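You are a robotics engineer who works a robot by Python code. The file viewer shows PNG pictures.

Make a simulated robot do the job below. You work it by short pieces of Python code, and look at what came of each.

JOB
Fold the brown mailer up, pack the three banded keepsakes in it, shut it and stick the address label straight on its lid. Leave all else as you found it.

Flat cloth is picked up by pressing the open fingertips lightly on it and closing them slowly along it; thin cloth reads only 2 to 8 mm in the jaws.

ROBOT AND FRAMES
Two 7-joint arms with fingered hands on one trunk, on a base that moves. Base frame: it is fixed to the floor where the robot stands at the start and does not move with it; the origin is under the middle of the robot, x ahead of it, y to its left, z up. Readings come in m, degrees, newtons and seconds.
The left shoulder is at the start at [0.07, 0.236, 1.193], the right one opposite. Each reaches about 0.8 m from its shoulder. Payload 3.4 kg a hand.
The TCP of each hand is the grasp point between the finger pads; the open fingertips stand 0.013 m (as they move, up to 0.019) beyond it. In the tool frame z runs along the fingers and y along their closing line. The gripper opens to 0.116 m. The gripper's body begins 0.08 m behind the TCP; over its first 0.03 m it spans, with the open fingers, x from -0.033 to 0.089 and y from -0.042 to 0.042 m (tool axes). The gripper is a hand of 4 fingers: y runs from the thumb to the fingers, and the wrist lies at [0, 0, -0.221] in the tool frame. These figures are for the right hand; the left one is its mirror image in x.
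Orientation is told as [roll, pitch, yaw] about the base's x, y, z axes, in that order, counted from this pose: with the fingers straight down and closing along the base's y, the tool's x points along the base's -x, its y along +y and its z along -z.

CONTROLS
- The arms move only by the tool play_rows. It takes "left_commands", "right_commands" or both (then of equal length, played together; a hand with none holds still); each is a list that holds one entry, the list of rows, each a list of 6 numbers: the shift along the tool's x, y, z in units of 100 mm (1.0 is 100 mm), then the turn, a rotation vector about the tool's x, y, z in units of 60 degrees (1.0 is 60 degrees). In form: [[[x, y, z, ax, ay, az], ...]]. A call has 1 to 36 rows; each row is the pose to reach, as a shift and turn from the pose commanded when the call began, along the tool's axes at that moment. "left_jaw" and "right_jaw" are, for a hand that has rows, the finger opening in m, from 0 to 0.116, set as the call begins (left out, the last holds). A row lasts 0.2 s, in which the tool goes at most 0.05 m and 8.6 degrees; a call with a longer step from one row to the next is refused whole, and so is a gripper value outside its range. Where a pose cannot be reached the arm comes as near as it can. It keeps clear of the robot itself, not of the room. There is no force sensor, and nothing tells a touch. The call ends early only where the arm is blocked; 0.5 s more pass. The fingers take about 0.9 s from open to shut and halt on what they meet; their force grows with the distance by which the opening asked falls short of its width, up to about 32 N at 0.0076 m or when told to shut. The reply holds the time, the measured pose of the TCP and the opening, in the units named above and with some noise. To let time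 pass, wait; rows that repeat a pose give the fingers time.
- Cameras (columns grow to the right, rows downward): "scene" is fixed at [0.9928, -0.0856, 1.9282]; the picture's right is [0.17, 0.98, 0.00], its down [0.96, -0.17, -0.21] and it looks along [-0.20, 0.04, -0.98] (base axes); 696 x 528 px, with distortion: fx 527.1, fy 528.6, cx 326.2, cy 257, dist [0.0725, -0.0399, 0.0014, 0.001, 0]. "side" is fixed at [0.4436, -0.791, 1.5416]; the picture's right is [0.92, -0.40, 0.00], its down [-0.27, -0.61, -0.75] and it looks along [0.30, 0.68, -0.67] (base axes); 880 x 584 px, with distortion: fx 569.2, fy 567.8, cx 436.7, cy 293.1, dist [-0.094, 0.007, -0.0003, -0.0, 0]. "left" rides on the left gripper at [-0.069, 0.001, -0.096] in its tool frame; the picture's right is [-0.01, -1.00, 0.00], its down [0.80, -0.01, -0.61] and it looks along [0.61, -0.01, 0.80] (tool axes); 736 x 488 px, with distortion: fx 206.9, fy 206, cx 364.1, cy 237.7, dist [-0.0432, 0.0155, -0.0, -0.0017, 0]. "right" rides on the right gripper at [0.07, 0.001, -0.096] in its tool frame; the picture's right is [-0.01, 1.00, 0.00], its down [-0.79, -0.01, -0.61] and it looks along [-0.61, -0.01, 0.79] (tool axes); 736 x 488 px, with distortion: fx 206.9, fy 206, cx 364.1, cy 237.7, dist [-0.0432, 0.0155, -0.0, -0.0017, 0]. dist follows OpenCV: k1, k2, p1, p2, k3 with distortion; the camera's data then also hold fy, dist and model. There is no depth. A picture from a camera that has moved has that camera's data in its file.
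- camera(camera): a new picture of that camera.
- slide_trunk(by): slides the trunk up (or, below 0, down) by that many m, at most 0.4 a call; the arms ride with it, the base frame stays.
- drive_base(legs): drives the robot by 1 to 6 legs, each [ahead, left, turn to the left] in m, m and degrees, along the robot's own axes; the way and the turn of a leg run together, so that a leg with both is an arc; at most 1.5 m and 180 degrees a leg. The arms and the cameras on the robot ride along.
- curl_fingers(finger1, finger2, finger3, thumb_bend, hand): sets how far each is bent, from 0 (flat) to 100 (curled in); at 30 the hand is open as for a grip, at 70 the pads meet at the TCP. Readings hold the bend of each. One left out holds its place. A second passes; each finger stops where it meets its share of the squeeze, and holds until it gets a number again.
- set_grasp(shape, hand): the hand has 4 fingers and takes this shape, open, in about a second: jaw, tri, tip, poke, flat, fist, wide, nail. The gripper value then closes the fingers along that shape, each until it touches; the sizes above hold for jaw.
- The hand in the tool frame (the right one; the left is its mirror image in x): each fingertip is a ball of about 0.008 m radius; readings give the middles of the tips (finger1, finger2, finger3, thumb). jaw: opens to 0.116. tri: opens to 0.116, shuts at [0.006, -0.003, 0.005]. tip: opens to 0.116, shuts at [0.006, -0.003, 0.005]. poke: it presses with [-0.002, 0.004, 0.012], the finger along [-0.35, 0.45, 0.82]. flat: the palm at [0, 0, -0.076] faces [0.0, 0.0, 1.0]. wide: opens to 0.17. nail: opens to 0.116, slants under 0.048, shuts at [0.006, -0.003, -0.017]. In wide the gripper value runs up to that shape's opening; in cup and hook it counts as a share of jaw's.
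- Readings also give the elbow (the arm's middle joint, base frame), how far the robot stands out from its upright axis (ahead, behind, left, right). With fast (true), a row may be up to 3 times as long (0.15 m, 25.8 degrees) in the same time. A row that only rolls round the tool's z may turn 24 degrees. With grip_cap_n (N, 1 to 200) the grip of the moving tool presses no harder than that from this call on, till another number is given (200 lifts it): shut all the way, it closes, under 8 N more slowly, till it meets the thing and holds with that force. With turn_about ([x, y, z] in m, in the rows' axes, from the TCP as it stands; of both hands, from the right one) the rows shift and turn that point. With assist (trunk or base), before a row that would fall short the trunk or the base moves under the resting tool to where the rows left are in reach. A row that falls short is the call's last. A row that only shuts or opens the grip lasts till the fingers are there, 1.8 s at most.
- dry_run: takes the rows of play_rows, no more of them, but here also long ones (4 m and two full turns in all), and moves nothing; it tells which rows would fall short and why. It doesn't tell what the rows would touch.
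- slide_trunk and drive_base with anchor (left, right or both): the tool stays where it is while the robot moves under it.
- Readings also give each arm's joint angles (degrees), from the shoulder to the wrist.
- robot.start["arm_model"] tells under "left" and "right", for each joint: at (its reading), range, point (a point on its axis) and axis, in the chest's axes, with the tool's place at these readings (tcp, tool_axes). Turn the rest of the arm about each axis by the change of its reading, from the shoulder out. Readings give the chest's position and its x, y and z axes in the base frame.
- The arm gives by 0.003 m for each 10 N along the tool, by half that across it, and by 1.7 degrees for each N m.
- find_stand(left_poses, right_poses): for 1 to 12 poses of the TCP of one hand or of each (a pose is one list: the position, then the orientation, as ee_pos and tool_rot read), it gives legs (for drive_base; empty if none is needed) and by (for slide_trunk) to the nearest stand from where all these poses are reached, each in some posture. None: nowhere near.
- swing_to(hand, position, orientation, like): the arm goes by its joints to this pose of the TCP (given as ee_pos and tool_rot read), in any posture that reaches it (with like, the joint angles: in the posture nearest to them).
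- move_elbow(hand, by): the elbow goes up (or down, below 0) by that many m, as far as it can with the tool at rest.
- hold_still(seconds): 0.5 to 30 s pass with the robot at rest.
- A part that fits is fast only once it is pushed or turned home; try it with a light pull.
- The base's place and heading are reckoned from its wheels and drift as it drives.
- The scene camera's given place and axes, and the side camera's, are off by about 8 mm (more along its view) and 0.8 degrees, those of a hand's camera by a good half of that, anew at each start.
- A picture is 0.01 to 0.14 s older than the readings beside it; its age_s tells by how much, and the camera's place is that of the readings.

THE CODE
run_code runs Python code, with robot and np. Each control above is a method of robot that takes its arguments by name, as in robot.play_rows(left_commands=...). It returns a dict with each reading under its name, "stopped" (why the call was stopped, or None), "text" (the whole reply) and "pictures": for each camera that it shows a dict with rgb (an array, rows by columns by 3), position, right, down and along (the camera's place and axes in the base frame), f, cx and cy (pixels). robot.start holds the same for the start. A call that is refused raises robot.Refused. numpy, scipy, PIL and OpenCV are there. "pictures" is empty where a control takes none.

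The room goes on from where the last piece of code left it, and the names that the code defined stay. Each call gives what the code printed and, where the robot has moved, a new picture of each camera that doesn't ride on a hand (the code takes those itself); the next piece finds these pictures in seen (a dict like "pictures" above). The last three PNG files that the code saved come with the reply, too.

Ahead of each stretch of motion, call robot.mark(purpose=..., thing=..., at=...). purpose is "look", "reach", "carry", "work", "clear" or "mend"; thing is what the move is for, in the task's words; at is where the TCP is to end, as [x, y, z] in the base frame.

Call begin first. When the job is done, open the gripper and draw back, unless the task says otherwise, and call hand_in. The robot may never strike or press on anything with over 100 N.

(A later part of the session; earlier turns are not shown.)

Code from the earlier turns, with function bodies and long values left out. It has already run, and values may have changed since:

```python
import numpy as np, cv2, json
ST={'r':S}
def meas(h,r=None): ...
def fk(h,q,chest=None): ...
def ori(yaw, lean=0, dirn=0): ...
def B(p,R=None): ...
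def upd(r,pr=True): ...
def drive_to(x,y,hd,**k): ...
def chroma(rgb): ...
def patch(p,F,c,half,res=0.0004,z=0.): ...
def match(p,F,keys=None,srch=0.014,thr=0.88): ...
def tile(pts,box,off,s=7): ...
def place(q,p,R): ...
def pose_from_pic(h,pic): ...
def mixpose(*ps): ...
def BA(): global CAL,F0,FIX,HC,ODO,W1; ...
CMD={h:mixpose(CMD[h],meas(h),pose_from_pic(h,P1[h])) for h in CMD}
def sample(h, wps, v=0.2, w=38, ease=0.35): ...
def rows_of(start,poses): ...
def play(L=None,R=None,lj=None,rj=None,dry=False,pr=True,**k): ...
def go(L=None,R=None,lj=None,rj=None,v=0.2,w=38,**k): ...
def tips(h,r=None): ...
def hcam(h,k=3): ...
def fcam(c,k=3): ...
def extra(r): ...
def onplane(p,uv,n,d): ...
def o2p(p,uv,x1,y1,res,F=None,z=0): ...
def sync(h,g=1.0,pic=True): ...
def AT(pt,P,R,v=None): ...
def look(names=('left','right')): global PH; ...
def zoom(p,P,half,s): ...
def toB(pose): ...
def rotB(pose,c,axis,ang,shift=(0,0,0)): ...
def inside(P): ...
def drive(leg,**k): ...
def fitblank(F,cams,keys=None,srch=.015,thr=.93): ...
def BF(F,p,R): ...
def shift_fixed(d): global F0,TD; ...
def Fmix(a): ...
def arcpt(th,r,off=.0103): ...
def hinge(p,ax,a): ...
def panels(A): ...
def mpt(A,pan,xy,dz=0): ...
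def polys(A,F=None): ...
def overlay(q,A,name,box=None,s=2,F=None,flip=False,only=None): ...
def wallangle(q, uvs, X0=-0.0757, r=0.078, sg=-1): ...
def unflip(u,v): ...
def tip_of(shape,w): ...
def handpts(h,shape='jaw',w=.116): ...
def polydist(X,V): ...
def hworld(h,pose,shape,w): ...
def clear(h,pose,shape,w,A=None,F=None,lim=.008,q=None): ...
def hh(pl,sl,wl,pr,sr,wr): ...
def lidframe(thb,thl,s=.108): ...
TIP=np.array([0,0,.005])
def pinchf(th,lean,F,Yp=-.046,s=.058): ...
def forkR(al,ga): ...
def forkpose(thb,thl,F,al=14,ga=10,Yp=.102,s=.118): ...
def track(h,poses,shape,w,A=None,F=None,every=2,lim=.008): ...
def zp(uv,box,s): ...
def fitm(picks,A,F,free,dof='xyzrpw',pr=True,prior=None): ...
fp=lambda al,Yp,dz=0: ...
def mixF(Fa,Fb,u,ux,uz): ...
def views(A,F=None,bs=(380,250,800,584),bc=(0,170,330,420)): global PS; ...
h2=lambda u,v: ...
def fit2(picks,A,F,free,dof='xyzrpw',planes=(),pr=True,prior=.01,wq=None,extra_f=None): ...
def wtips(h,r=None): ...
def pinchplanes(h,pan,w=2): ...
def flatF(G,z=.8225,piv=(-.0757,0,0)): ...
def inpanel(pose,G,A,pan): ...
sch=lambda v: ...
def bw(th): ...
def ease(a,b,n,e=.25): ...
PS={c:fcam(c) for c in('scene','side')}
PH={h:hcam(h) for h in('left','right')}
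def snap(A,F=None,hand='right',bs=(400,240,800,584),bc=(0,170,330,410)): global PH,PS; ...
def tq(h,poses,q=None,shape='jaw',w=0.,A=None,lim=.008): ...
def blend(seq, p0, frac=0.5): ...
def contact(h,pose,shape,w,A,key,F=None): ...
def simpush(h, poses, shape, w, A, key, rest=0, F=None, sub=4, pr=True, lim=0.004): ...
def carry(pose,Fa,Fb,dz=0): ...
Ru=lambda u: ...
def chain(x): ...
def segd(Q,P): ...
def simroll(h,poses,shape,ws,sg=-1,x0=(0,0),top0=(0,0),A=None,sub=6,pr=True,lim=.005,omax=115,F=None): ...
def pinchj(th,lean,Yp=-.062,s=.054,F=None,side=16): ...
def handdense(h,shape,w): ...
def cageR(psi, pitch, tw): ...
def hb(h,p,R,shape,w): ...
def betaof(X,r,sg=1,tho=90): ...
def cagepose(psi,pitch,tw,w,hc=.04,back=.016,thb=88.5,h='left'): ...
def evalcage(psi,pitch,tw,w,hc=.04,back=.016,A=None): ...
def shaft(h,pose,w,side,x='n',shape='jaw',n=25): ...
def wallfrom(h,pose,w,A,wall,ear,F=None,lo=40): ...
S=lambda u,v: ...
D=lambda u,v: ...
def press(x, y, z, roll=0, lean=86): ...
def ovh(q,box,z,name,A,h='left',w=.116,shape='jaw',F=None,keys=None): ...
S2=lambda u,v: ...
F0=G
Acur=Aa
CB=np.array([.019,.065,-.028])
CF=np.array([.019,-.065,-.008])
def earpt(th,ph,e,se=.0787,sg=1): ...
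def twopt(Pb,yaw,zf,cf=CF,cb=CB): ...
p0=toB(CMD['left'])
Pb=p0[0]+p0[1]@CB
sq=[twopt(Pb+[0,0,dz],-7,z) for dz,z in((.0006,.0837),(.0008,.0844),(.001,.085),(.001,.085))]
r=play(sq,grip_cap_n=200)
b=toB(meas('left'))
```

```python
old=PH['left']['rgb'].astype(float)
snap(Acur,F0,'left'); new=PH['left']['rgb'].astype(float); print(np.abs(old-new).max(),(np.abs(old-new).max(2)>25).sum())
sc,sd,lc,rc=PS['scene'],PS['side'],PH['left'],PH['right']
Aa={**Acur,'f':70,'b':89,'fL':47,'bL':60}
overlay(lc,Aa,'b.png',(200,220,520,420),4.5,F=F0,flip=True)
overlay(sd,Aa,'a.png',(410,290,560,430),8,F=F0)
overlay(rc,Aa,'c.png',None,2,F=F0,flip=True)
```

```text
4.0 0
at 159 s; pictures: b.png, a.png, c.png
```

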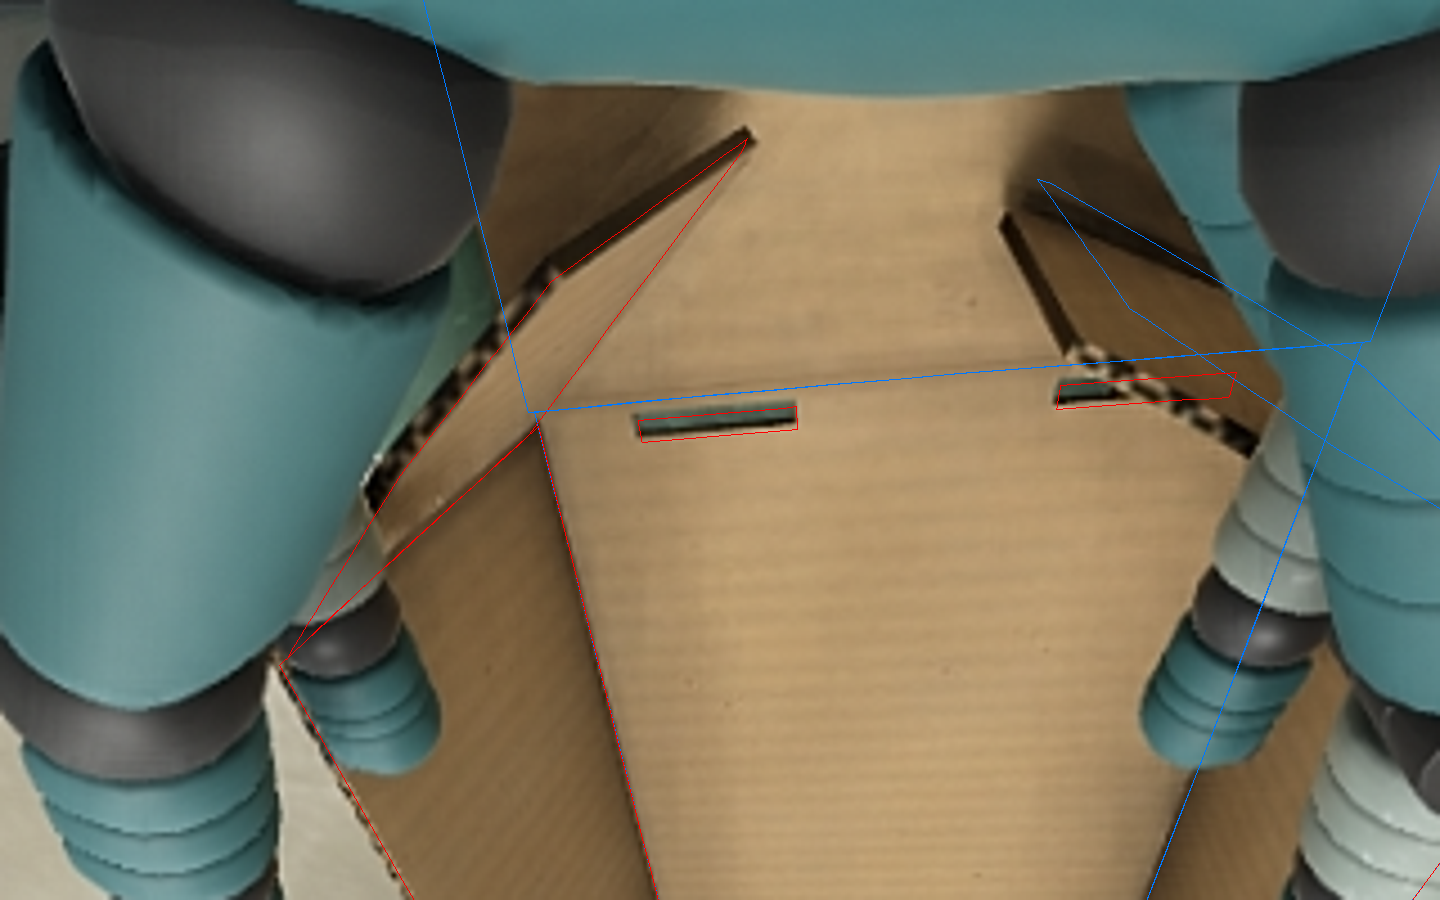

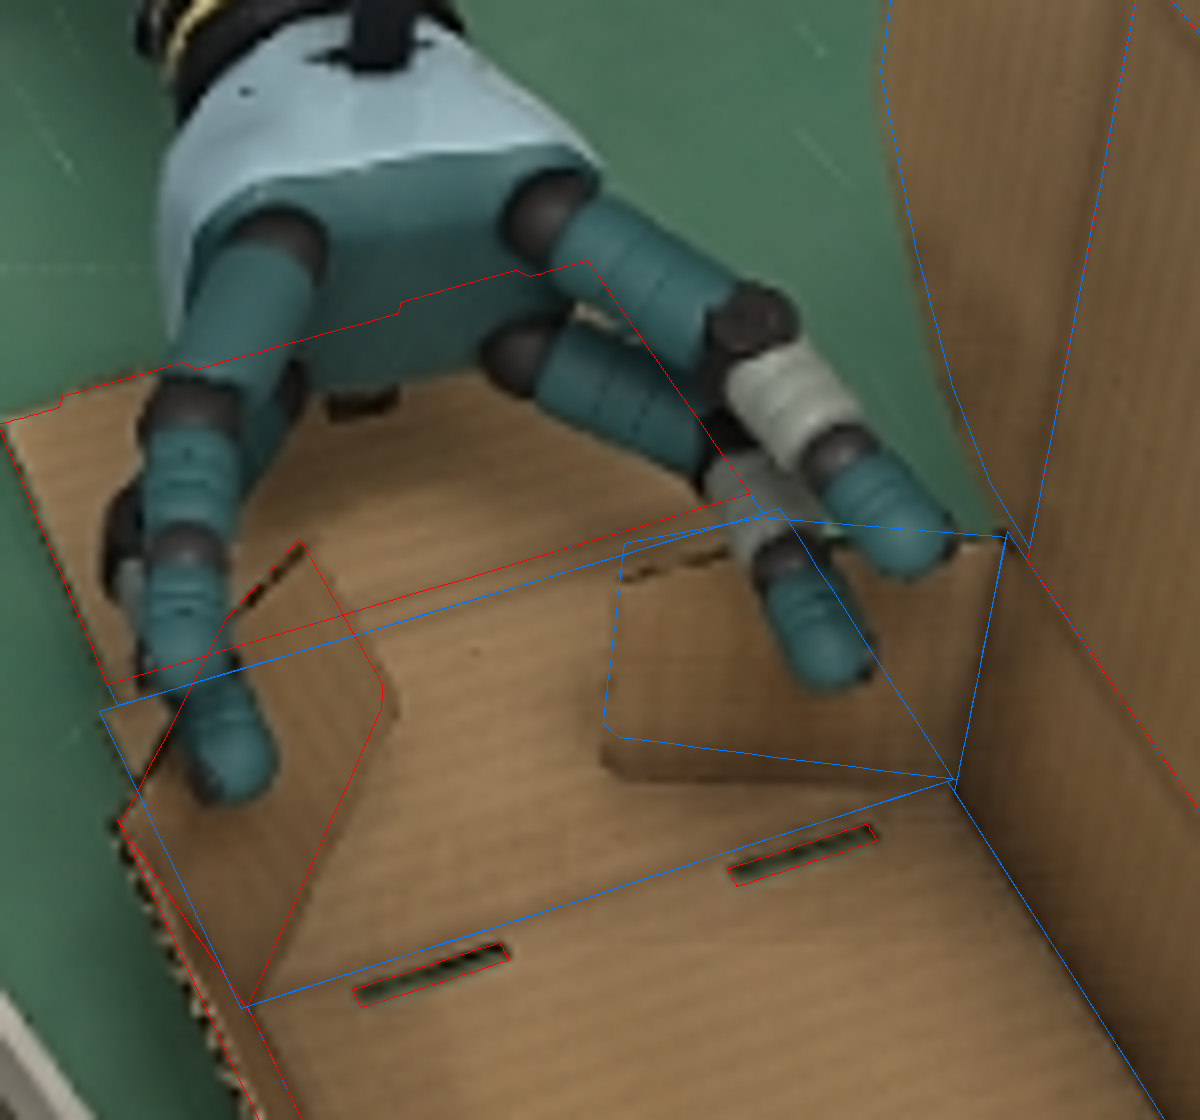

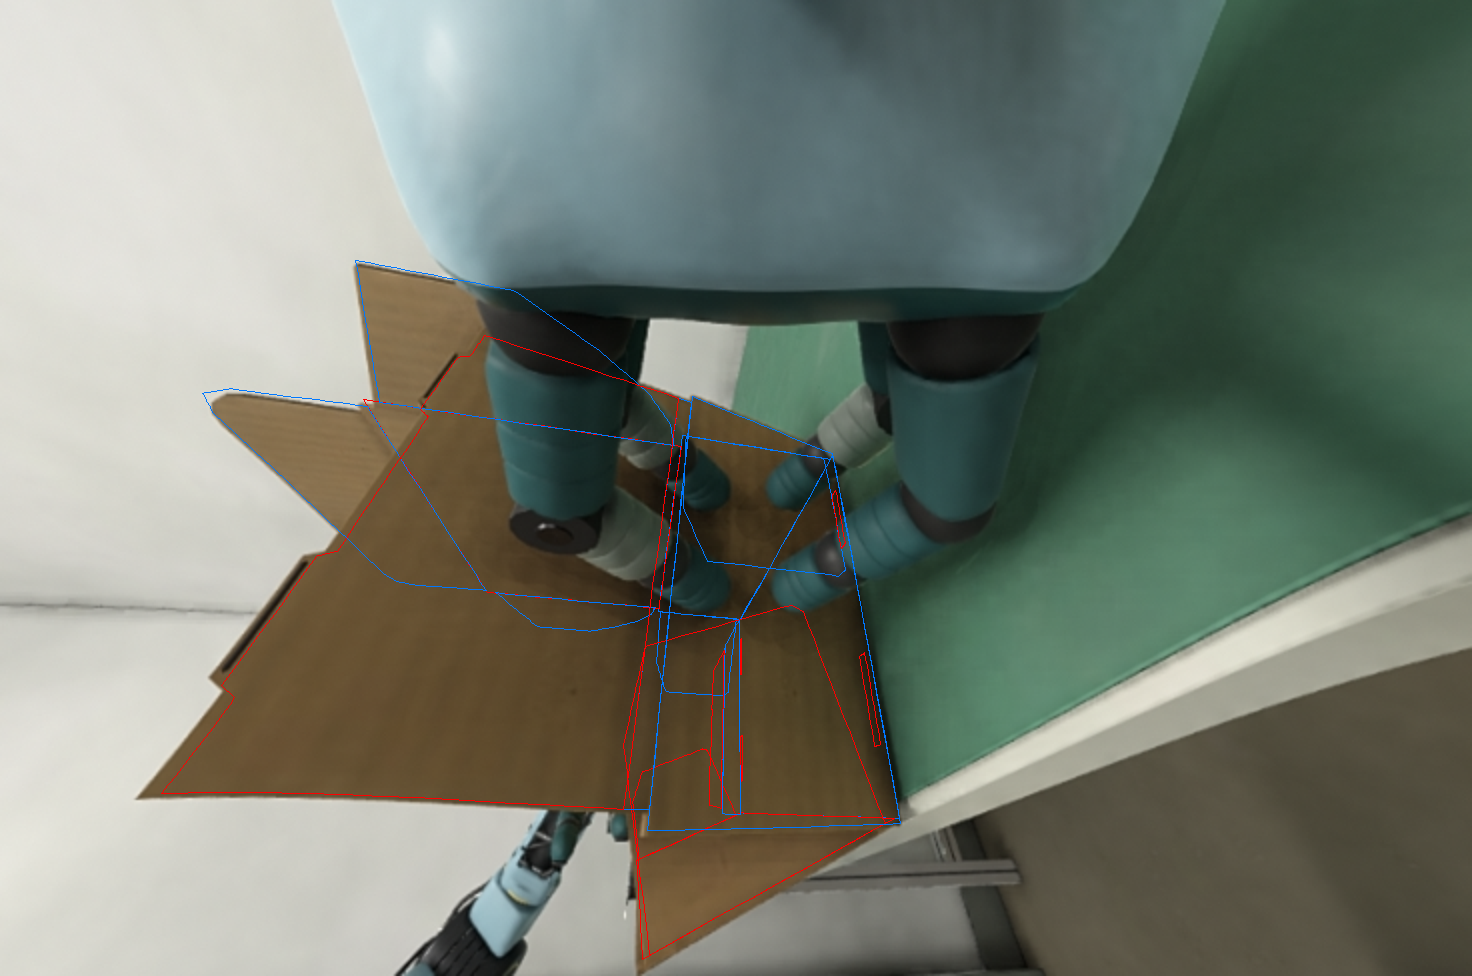

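```python
Acur=Aa
CF2=np.array([.0188,-.055,-.006])
p0=toB(CMD['left']); print((p0[0]+p0[1]@CB).round(4),(p0[0]+p0[1]@CF2).round(4))
Pb=p0[0]+p0[1]@CB-[0,.002,.0005]
sq=[twopt(Pb+[0,dy,0],yw,z,CF2) for dy,yw,z in((.0015,-8.2,.0852),(.001,-9.8,.0852),(.0005,-11,.0846),(0,-11.5,.0832),(0,-11.5,.0822))]
sq+=[twopt(Pb,-11.5,z,CF2) for z in np.linspace(.0822,.0828,14)]
b=toB(sq[4]); print((b[0]+b[1]@CF2).round(4))
robot.mark(purpose='work',thing='stand the front wall of the brown mailer upright',at=[float(x) for x in sq[-1][0]])
r=play(sq); print(r['left_fingertips'],r['left_bend'],r['chest position']); b=toB(meas('left')); print((b[0]+b[1]@CB).round(4),(b[0]+b[1]@CF2).round(4)); print(((wtips('left')-F0[0])@F0[1]).round(4))
Acur.update(f=76,fL=51,bL=68)
snap(Acur,F0,'left')
```

```text
[0.0395 0.1304 0.0785] [-0.0822  0.1232  0.0845]
[-0.0824  0.1308  0.0822]
left B [-0.0293  0.1112  0.0999] err mm [-0.1 -1.3  1.6] rot [ 0.3 -0.2  0. ] open 0.1176 q [ 36.  59. -67.  94. -22.  61. 160.]
right B [ 0.0002 -0.1556  0.0532] err mm [ 0.3  1.4 -1.8] rot [0.1 0.1 0.2] open 0.0124 q [ 59.  54. -94.  71. -11.  71.  58.]
t 163.4 stopped None
[[-0.0192, 0.0668, 0.0048], [0.0191, 0.0597, 0.0013], [0.0191, -0.0492, 0.0017], [-0.0177, -0.0663, 0.0048]] [29.0, 34.0, 42.0, 25.0] [0.3069, -0.3726, 1.1927]
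[0.0394 0.1272 0.0799] [-0.0825  0.1295  0.0843]
[[ 0.0358  0.0916  0.1154]
 [ 0.0283  0.0996  0.0778]
 [-0.0784  0.1209  0.0832]
 [-0.0946  0.1181  0.1204]]
at 163 s; pictures: scene, side, b.png, a.png, c.png
```

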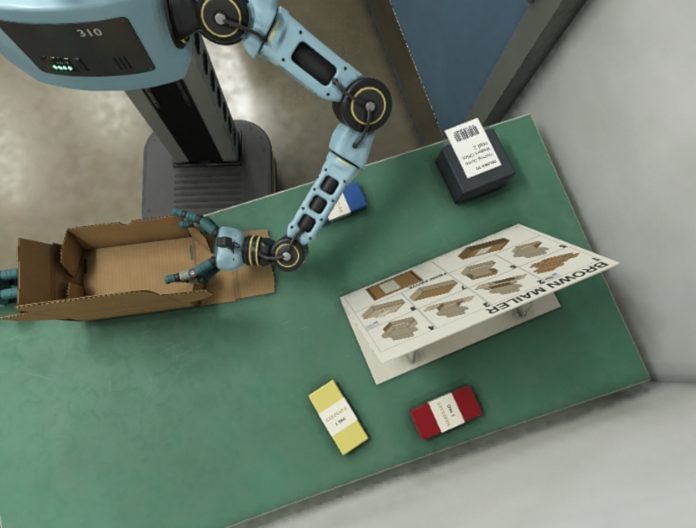

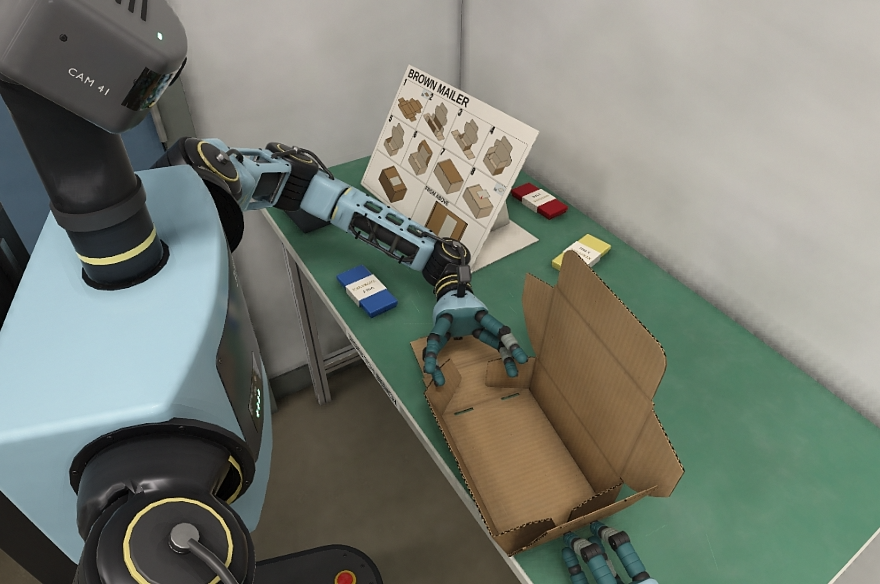

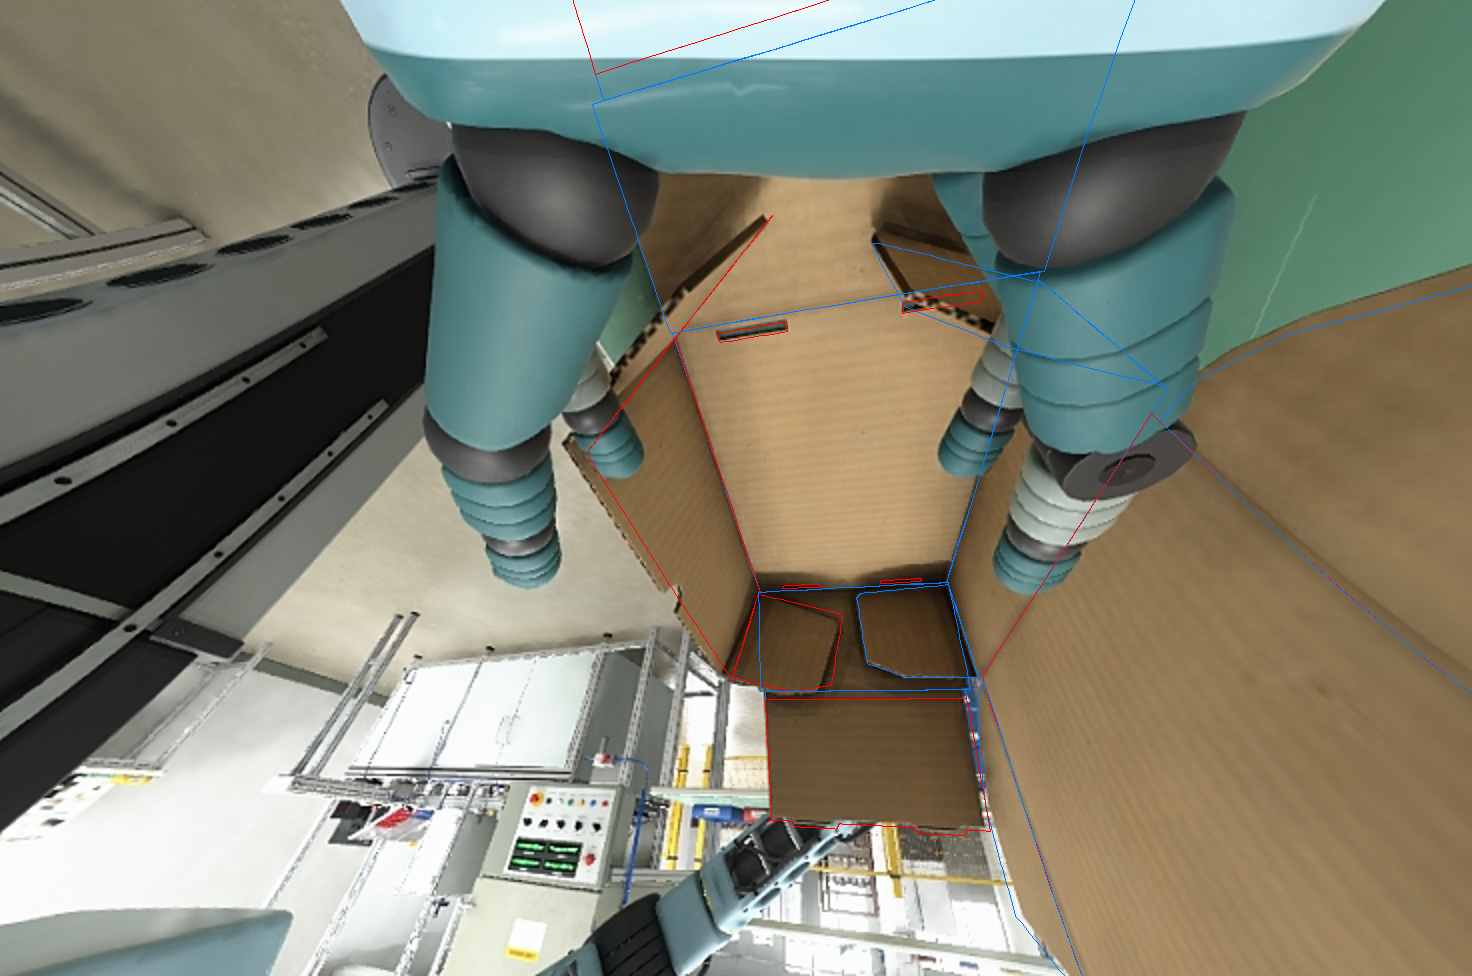

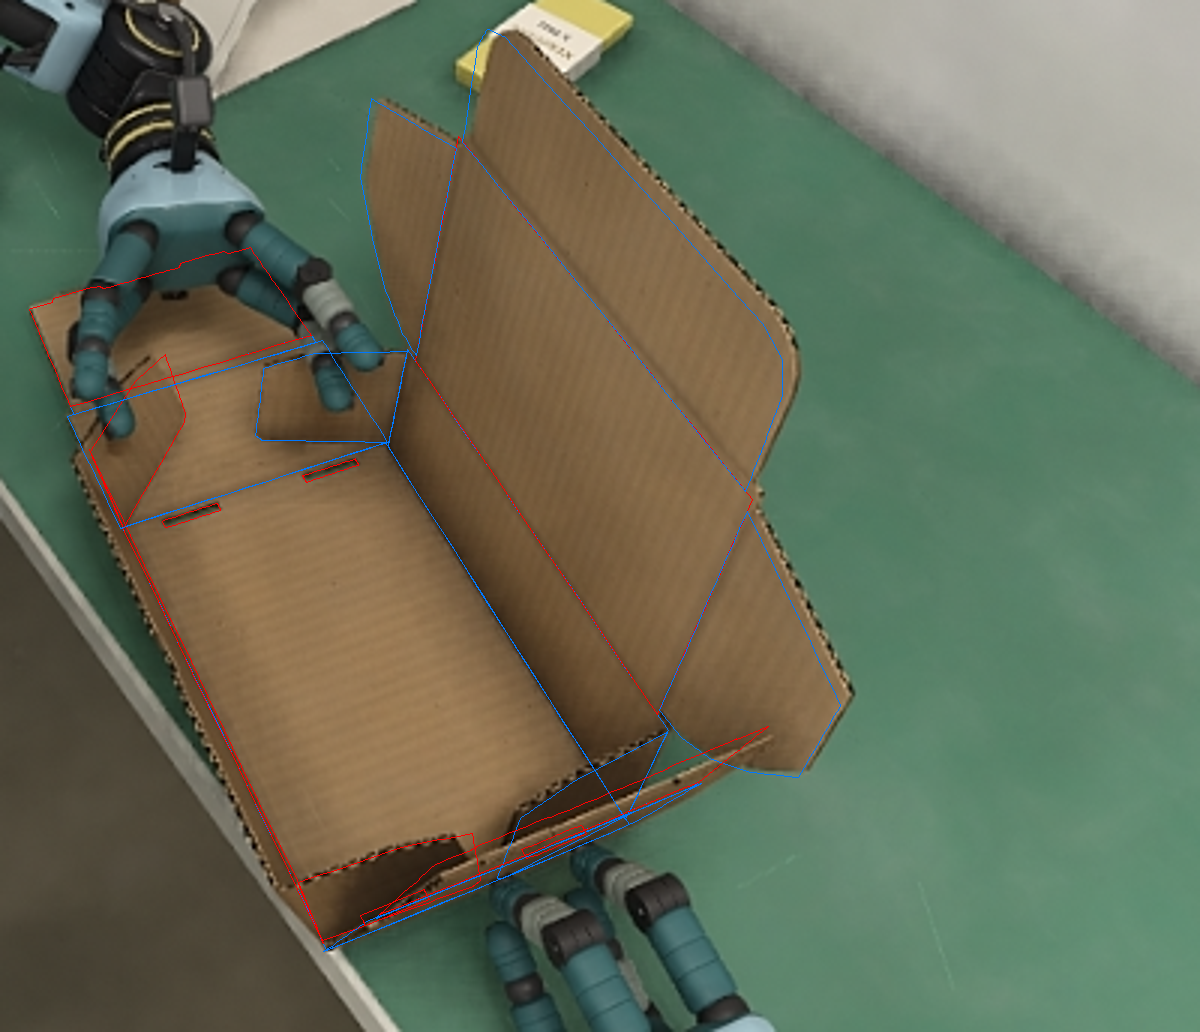

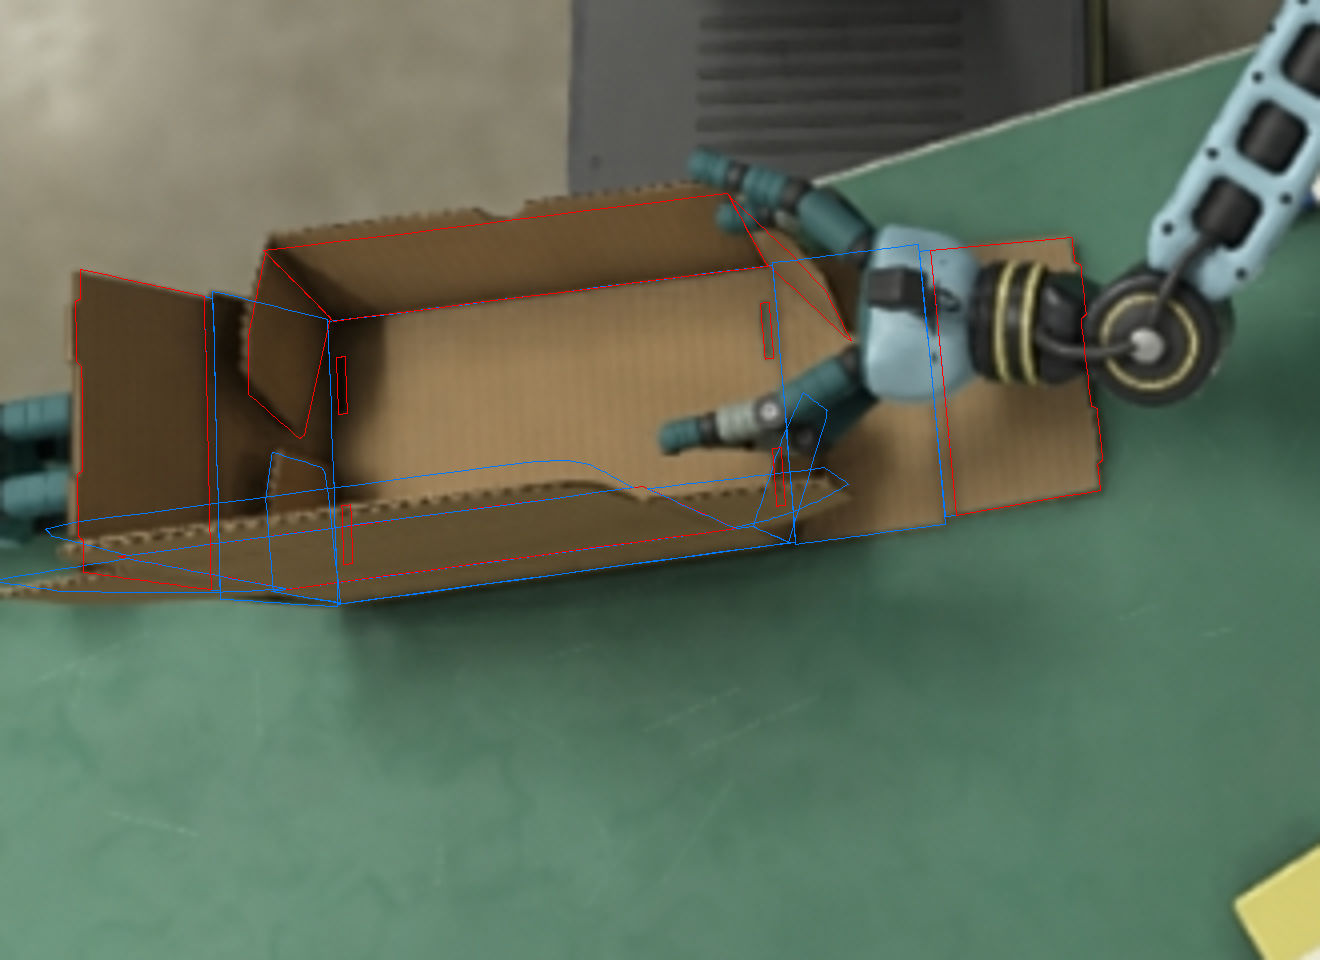

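```python
CF3=np.array([.019,-.0525,-.009])
b=toB(meas('left')); mb=b[0]+b[1]@CB; mf=b[0]+b[1]@CF3; p0=toB(CMD['left']); cb=p0[0]+p0[1]@CB; cf=p0[0]+p0[1]@CF3
print(mb.round(4),mf.round(4),cb.round(4),cf.round(4))
path=[(-.002,-.001,0),(-.004,-.0021,-.0008),(-.004,-.0021,-.0027),(-.001,-.0008,-.0027),(.003,.0013,-.0022),(.007,.003,-.002),(.0105,.0044,-.0023)]
sq=[twopt(cb+[dx,0,dz],-11.5,cf[2]+df,CF3) for dx,dz,df in path]
robot.mark(purpose='mend',thing='stand the front and back walls of the brown mailer up evenly',at=[float(x) for x in sq[-1][0]])
r=play(sq); print(r['left_fingertips'],r['left_bend'],r['chest position']); b=toB(meas('left')); print((b[0]+b[1]@CB).round(4),(b[0]+b[1]@CF3).round(4)); print(((wtips('left')-F0[0])@F0[1]).round(4))
Acur.update(f=81,b=81,fL=48,bL=67,fR=83,bR=83)
snap(Acur,F0,'left')
```

```text
[0.0394 0.1272 0.0799] [-0.0795  0.132   0.0842] [0.0395 0.1284 0.078 ] [-0.0794  0.1332  0.0827]
left B [-0.0192  0.1106  0.101 ] err mm [ 0.4 -2.   2. ] rot [0.3 0.  0. ] open 0.1176 q [ 37.  57. -66.  92. -22.  62. 158.]
right B [-0.0001 -0.1556  0.0533] err mm [-0.   1.5 -1.7] rot [0.1 0.1 0.2] open 0.0128 q [ 59.  54. -94.  71. -11.  71.  58.]
t 165.4 stopped None
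[[-0.0192, 0.0668, 0.0048], [0.0186, 0.0612, 0.0003], [0.0186, -0.0453, -0.0004], [-0.0177, -0.0663, 0.0048]] [29.0, 34.0, 44.0, 25.0] [0.3063, -0.3722, 1.1928]
[0.0504 0.1264 0.0844] [-0.0685  0.1313  0.0825]
[[ 0.0449  0.0913  0.1201]
 [ 0.041   0.0995  0.0827]
 [-0.0632  0.1214  0.0823]
 [-0.0855  0.1179  0.118 ]]
at 166 s; pictures: scene, side, b.png, a.png, c.png
```

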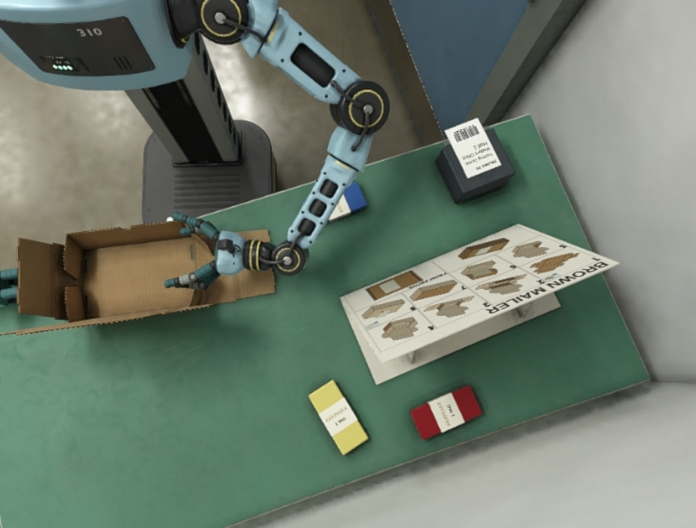

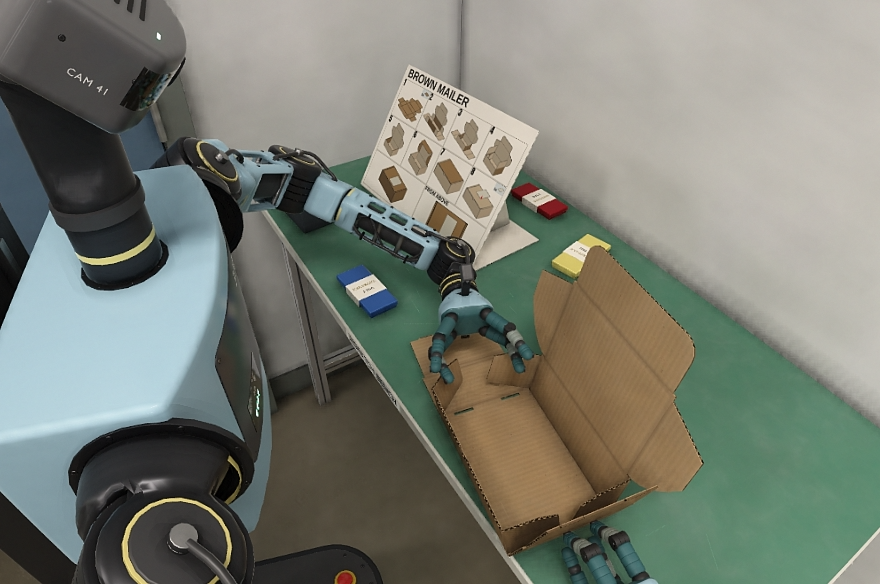

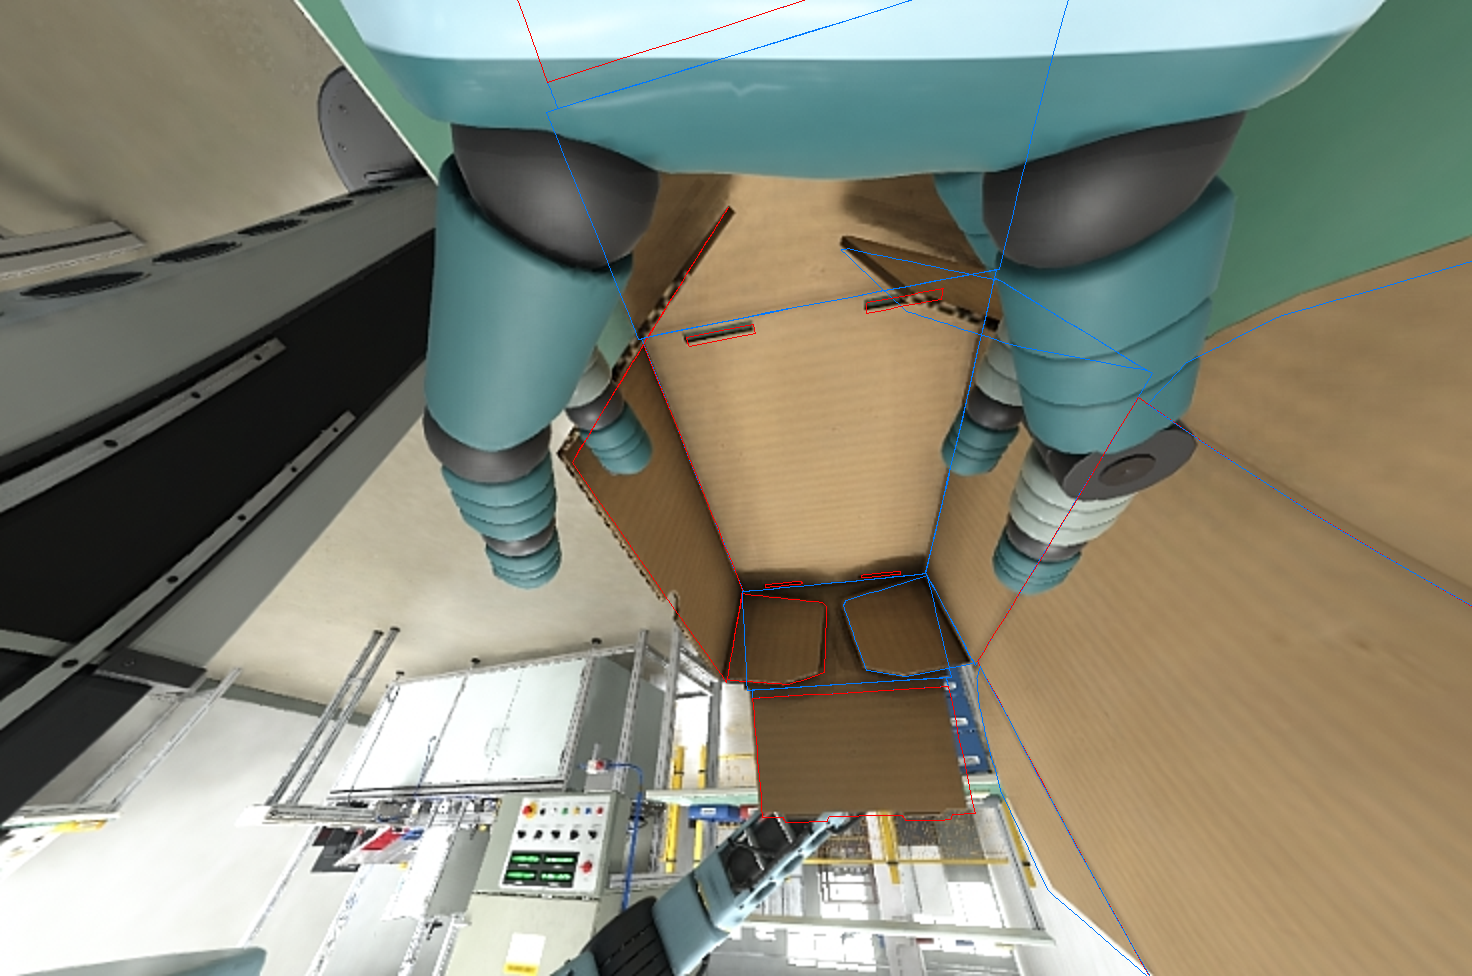

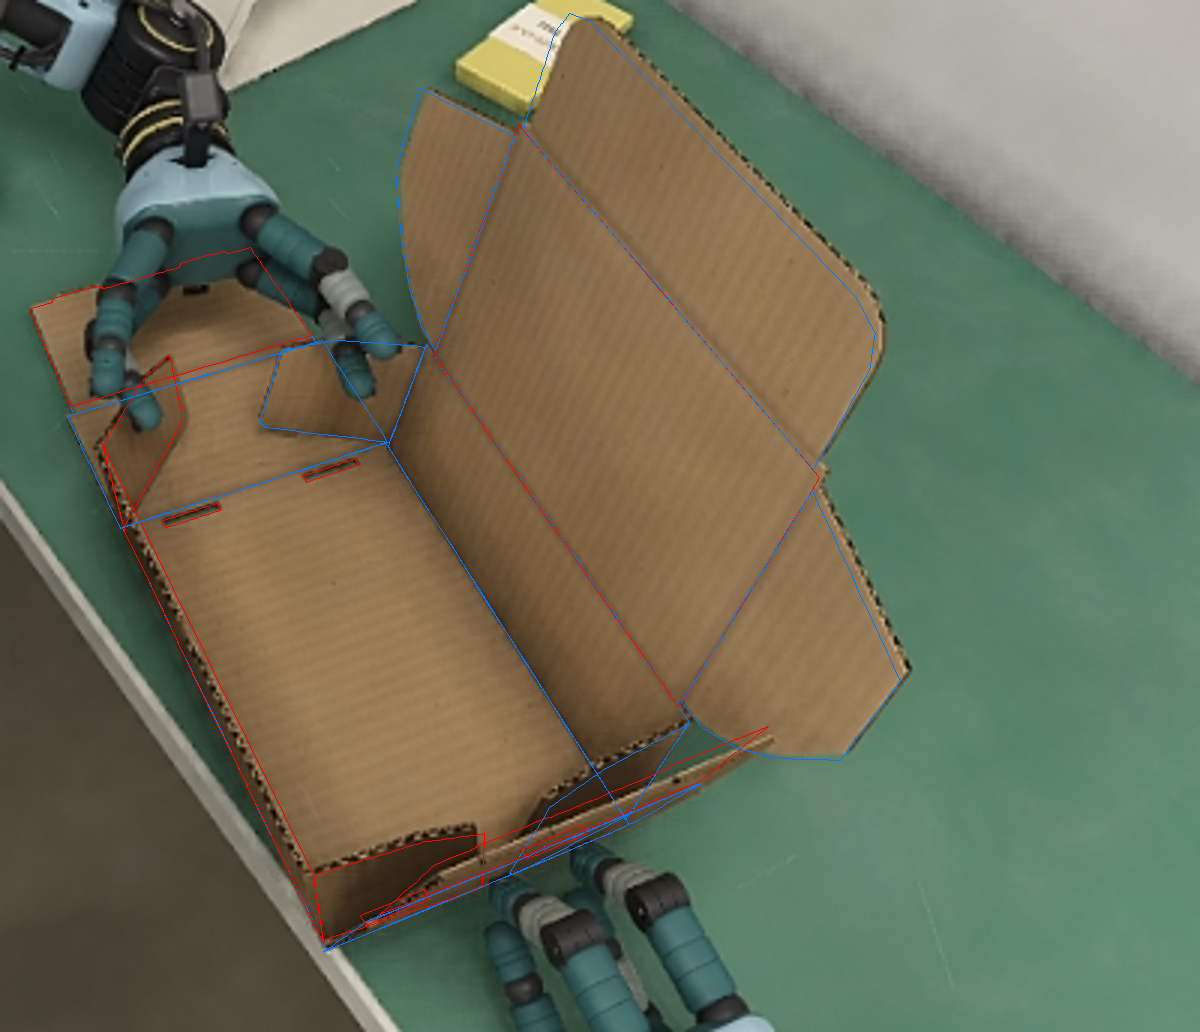

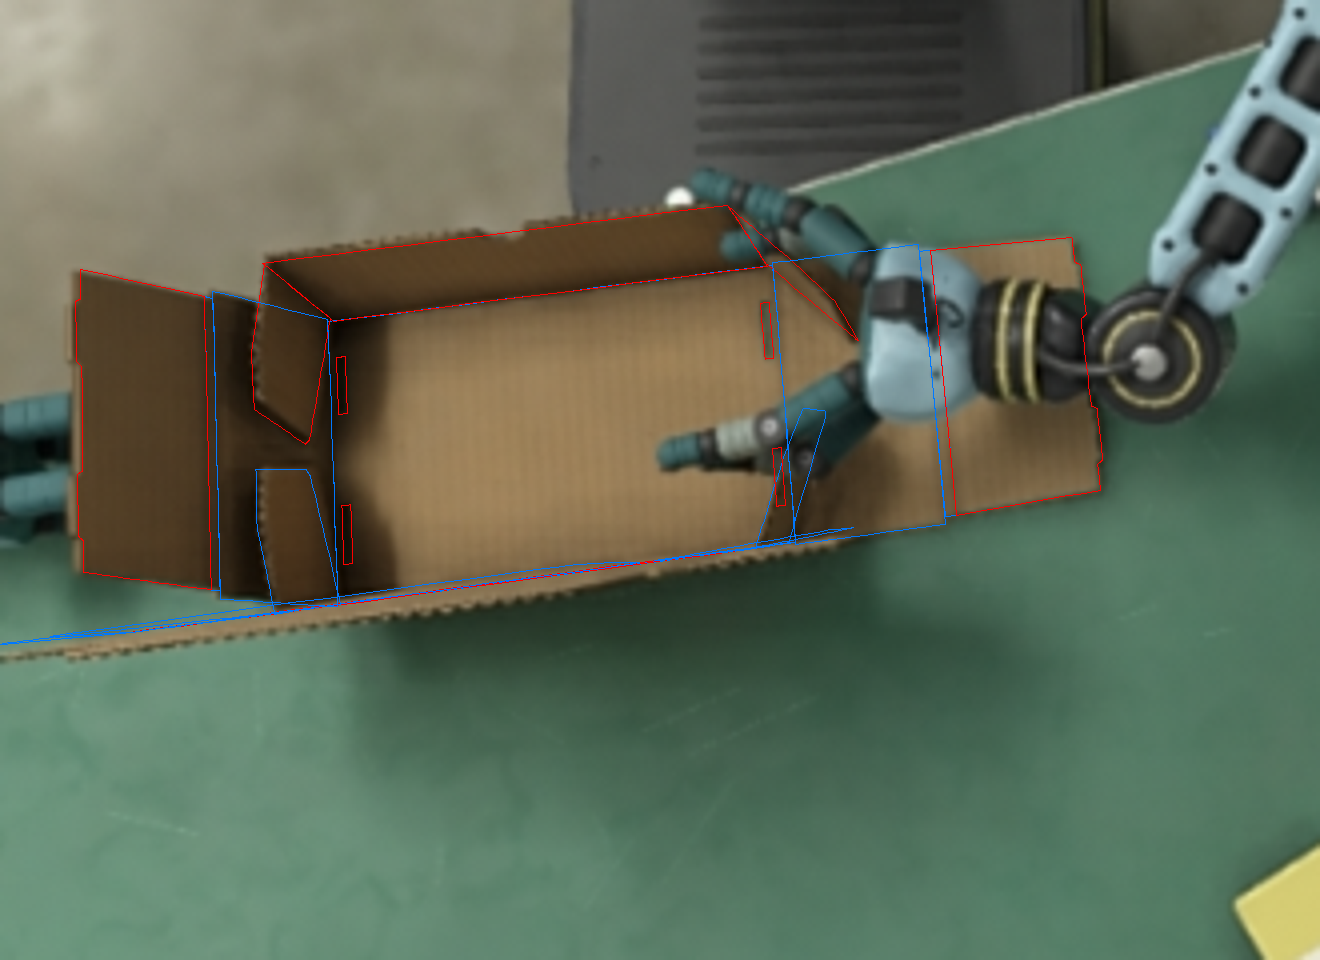

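```python
Acur.update(f=79.5,b=80.5,fL=48,bL=65,oR=73)
def nut(u1,z1,lam,w,sg=-1,X=0,v=None,yaw=0):
    # pose from the outer tip's place (u inward from the side crease, z), the lean and the opening
    d=(w+.016)/2; l=np.radians(lam); u=u1+d*np.cos(l); z=z1+d*np.sin(l)
    return AT(TIP,(X,sg*(.118-u),z),ori(yaw if sg<0 else 180+yaw,lam,270 if sg<0 else 90),v)
def nutU(u2,z2,lam,w,sg=-1,**k):
    d=w+.016; l=np.radians(lam); return nut(u2-d*np.cos(l),z2-d*np.sin(l),lam,w,sg,**k)
WN=.06
for rest in(38,48):
    c0=CMD['right']; CMD['right']=nutU(-.135,.075,62,WN)
    wn=[nutU(-.105,.088,62,WN),nutU(-.075,.108,64,WN,v=.09),nutU(-.035,.123,66,WN,v=.09),nutU(.002,.124,63,WN,v=.08),nut(-.011,.056,54,WN,v=.06),nut(-.010,.055,38,WN,v=.06),nut(-.010,.053,22,WN,v=.06),nut(-.010,.046,10,WN,v=.06)]
    sn=sample('right',wn,.12,w=30); CMD['right']=c0; print('rest',rest,len(sn))
    As=simroll('right',sn,'jaw',WN,-1,(rest,0),(2*rest,0),Acur,lim=.004)
track('right',sn,'jaw',WN,As,every=4)
```

```text
rest 38 20
0 [-0.    -0.269  0.046] w0.060 o,beta [38.  0.] [] []
1 [ 0.    -0.252  0.054] w0.060 o,beta [41.  4.] ['i:mid+n r80 0.0'] []
2 [ 0.    -0.235  0.063] w0.060 o,beta [45. 10.] ['i:tip+c r50 0.0'] []
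3 [ 0.    -0.22   0.073] w0.060 o,beta [50. 17.] ['i:tip+c r48 0.0'] []
4 [-0.    -0.205  0.08 ] w0.060 o,beta [55. 24.] ['i:tip+c r47 0.0'] []
5 [ 0.    -0.188  0.087] w0.060 o,beta [59. 33.] ['i:tip+c r48 -0.0'] []
6 [ 0.    -0.171  0.09 ] w0.060 o,beta [63. 42.] ['i:tip+c r48 0.0'] []
7 [ 0.    -0.156  0.092] w0.060 o,beta [66. 53.] ['i:tip+c r49 0.0'] []
8 [ 0.    -0.14   0.092] w0.060 o,beta [66. 65.] ['o:tip-c r67 -0.0', 'i:tip+c r56 -0.0'] []
9 [-0.    -0.128  0.092] w0.060 o,beta [75. 62.] ['o:tip-c r63 0.0', 'i:tip+c r52 -0.0'] []
10 [-0.    -0.117  0.091] w0.060 o,beta [84. 58.] ['o:tip-c r59 0.0', 'i:tip+n r49 0.0'] ['fR:tip-c 1', 'bR:tip-n 1']
11 [-0.    -0.108  0.089] w0.060 o,beta [89. 60.] ['o:tip-c r58 -0.0', 'i:tip+c r48 0.0'] ['fR:tip-c -4', 'bR:tip-n -4']
12 [ 0.    -0.105  0.086] w0.060 o,beta [90. 68.] ['o:tip-n r58 0.0', 'i:tip+c r49 -0.0'] ['fR:tip-c -5', 'bR:tip-n -4']
13 [ 0.    -0.102  0.083] w0.060 o,beta [89. 76.] ['o:tip-n r57 -0.0', 'i:tip+c r50 0.0'] ['fR:tip-c -4', 'bR:tip-n -4']
14 [ 0.    -0.099  0.08 ] w0.060 o,beta [89. 84.] ['o:tip-c r57 -0.0', 'i:tip+c r52 0.0'] ['fR:tip-c -4', 'bR:tip-n -4']
15 [ 0.    -0.097  0.076] w0.060 o,beta [89. 92.] ['o:tip-c r56 0.0', 'i:tip+n r54 0.0'] ['fR:tip-c -4', 'bR:tip-n -4']
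16 [-0.    -0.095  0.072] w0.060 o,beta [ 89. 100.] ['o:tip-c r55 -0.0', 'i:tip+c r57 0.0'] ['fR:tip-c -4', 'bR:tip-n -4']
17 [ 0.    -0.093  0.066] w0.060 o,beta [ 89. 109.] ['o:tip-n r53 0.0', 'i:tip+c r60 0.0'] ['fR:tip-c -4', 'bR:tip-n -4']
18 [-0.    -0.092  0.06 ] w0.060 o,beta [ 89. 116.] ['o:tip-c r50 0.0', 'i:tip+c r63 -0.0'] ['fR:tip-c -4', 'bR:tip-n -4']
19 [-0.    -0.091  0.058] w0.060 o,beta [ 89. 119.] ['o:tip-c r48 0.0', 'i:tip+c r65 0.0'] ['fR:tip-c -4', 'bR:tip-n -4']
rest 48 20
0 [-0.    -0.269  0.046] w0.060 o,beta [48.  0.] [] []
1 [ 0.    -0.252  0.054] w0.060 o,beta [48.  0.] [] []
2 [ 0.    -0.235  0.063] w0.060 o,beta [49.  1.] ['i:mid+c r75 0.0'] []
3 [ 0.    -0.22   0.073] w0.060 o,beta [54.  7.] ['i:tip+c r48 0.0'] []
4 [-0.    -0.205  0.08 ] w0.060 o,beta [59. 14.] ['i:tip+c r46 0.0'] []
5 [ 0.    -0.188  0.087] w0.060 o,beta [63. 22.] ['i:tip+c r46 0.0'] []
6 [ 0.    -0.171  0.09 ] w0.060 o,beta [68. 30.] ['i:tip+c r45 0.0'] []
7 [ 0.    -0.156  0.092] w0.060 o,beta [72. 38.] ['i:tip+c r44 0.0'] []
8 [ 0.    -0.14   0.092] w0.060 o,beta [76. 48.] ['i:tip+c r46 0.0'] []
9 [-0.    -0.128  0.092] w0.060 o,beta [77. 60.] ['o:tip-c r63 1.4', 'i:tip+c r51 0.0'] []
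10 [-0.    -0.117  0.091] w0.060 o,beta [84. 58.] ['o:tip-c r59 0.0', 'i:tip+n r49 0.0'] ['fR:tip-c 1', 'bR:tip-n 1']
11 [-0.    -0.108  0.089] w0.060 o,beta [89. 60.] ['o:tip-c r58 -0.0', 'i:tip+c r48 0.0'] ['fR:tip-c -4', 'bR:tip-n -4']
12 [ 0.    -0.105  0.086] w0.060 o,beta [90. 68.] ['o:tip-n r58 -0.0', 'i:tip+c r49 -0.0'] ['fR:tip-c -5', 'bR:tip-n -4']
13 [ 0.    -0.102  0.083] w0.060 o,beta [89. 76.] ['o:tip-n r57 0.0', 'i:tip+c r50 -0.0'] ['fR:tip-c -4', 'bR:tip-n -4']
14 [ 0.    -0.099  0.08 ] w0.060 o,beta [89. 84.] ['o:tip-c r57 -0.0', 'i:tip+c r52 0.0'] ['fR:tip-c -4', 'bR:tip-n -4']
15 [ 0.    -0.097  0.076] w0.060 o,beta [89. 92.] ['o:tip-c r56 -0.0', 'i:tip+n r54 -0.0'] ['fR:tip-c -4', 'bR:tip-n -4']
16 [-0.    -0.095  0.072] w0.060 o,beta [ 89. 100.] ['o:tip-c r55 -0.0', 'i:tip+c r57 0.0'] ['fR:tip-c -4', 'bR:tip-n -4']
17 [ 0.    -0.093  0.066] w0.060 o,beta [ 89. 109.] ['o:tip-n r53 -0.0', 'i:tip+c r60 0.0'] ['fR:tip-c -4', 'bR:tip-n -4']
18 [-0.    -0.092  0.06 ] w0.060 o,beta [ 89. 116.] ['o:tip-c r50 -0.0', 'i:tip+c r63 0.0'] ['fR:tip-c -4', 'bR:tip-n -4']
19 [-0.    -0.091  0.058] w0.060 o,beta [ 89. 119.] ['o:tip-c r48 0.0', 'i:tip+c r65 -0.0'] ['fR:tip-c -4', 'bR:tip-n -4']
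  r 0 [ 67.  59. -98.  61. -23.  79.  61.] 0.0 0.0 ['table:tip-c 5']
  r 4 [ 70.  62. -98.  77. -23.  70.  69.] 0.0 0.0 ['iR:tip+n 1']
  r 8 [ 72.  61. -99.  89. -26.  59.  77.] 0.0 0.0 ['iR:tip+c -0']
  r 12 [  86.   57. -107.  100.  -48.   49.  102.] 0.0 0.0 ['fR:tip-c -5', 'bR:tip-n -4', 'oR:tip-n 0', 'iR:tip+c -1']
  r 16 [  99.   45. -117.  105.  -72.   52.  133.] 0.0 0.0 ['fR:tip-c -4', 'bR:tip-n -4', 'oR:tip-c 0', 'iR:tip+c -1']
  r 19 [ 102.   36. -121.  103.  -79.   56.  145.] 0.0 0.0 ['fR:tip-c -4', 'bR:tip-n -4', 'oR:tip-c 0', 'iR:tip+n -1']
at 166 s; pictures: none, as the robot has not moved
```

```python
s1=[AT(TIP,(0,-.180,.048),ori(0,76,270)),AT(TIP,(0,-.224,.047),ori(0,71,270)),AT(TIP,(0,-.250,.050),ori(0,65,270)),AT(TIP,(0,-.258,.052),ori(0,61,270))]
for p in s1: print(clear('right',p,'jaw',.012,None))
p0=toB(CMD['left']); cb=p0[0]+p0[1]@CB; cf=p0[0]+p0[1]@CF3
sl=[twopt(cb+np.array([-.001,0,-.0006])*u,-11.5,cf[2]-.0007*u,CF3) for u in(.5,1)]
robot.mark(purpose='reach',thing='right inner wall of the brown mailer',at=[float(x) for x in s1[-1][0]])
r=play(sl,s1); print(r['left_fingertips'],r['left_bend']); b=toB(meas('left')); print((b[0]+b[1]@CB).round(4),(b[0]+b[1]@CF3).round(4))
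Acur.update(oR=45,iR=0,sR=0,fR=78,bR=78)
snap(Acur,F0,'left')
```

```text
['table:mid-c 8']
[]
[]
[]
left B [-0.0212  0.1123  0.1003] err mm [-0.5 -0.3  1.9] rot [0.2 0.  0.1] open 0.1176 q [ 36.  57. -66.  92. -22.  62. 158.]
right B [-0.0016 -0.2614  0.0543] err mm [-1.6  1.  -0.1] rot [-0.  -0.2 -0.1] open 0.0128 q [ 68.  62. -97.  68. -25.  76.  64.]
t 166.9 stopped None
[[-0.0192, 0.0668, 0.0048], [0.0186, 0.0612, 0.0003], [0.0188, -0.044, 0.0003], [-0.0177, -0.0663, 0.0048]] [29.0, 33.0, 45.0, 25.0]
[0.0484 0.1282 0.0838] [-0.0705  0.1328  0.0817]
at 167 s; pictures: scene, side, b.png, a.png, c.png
```

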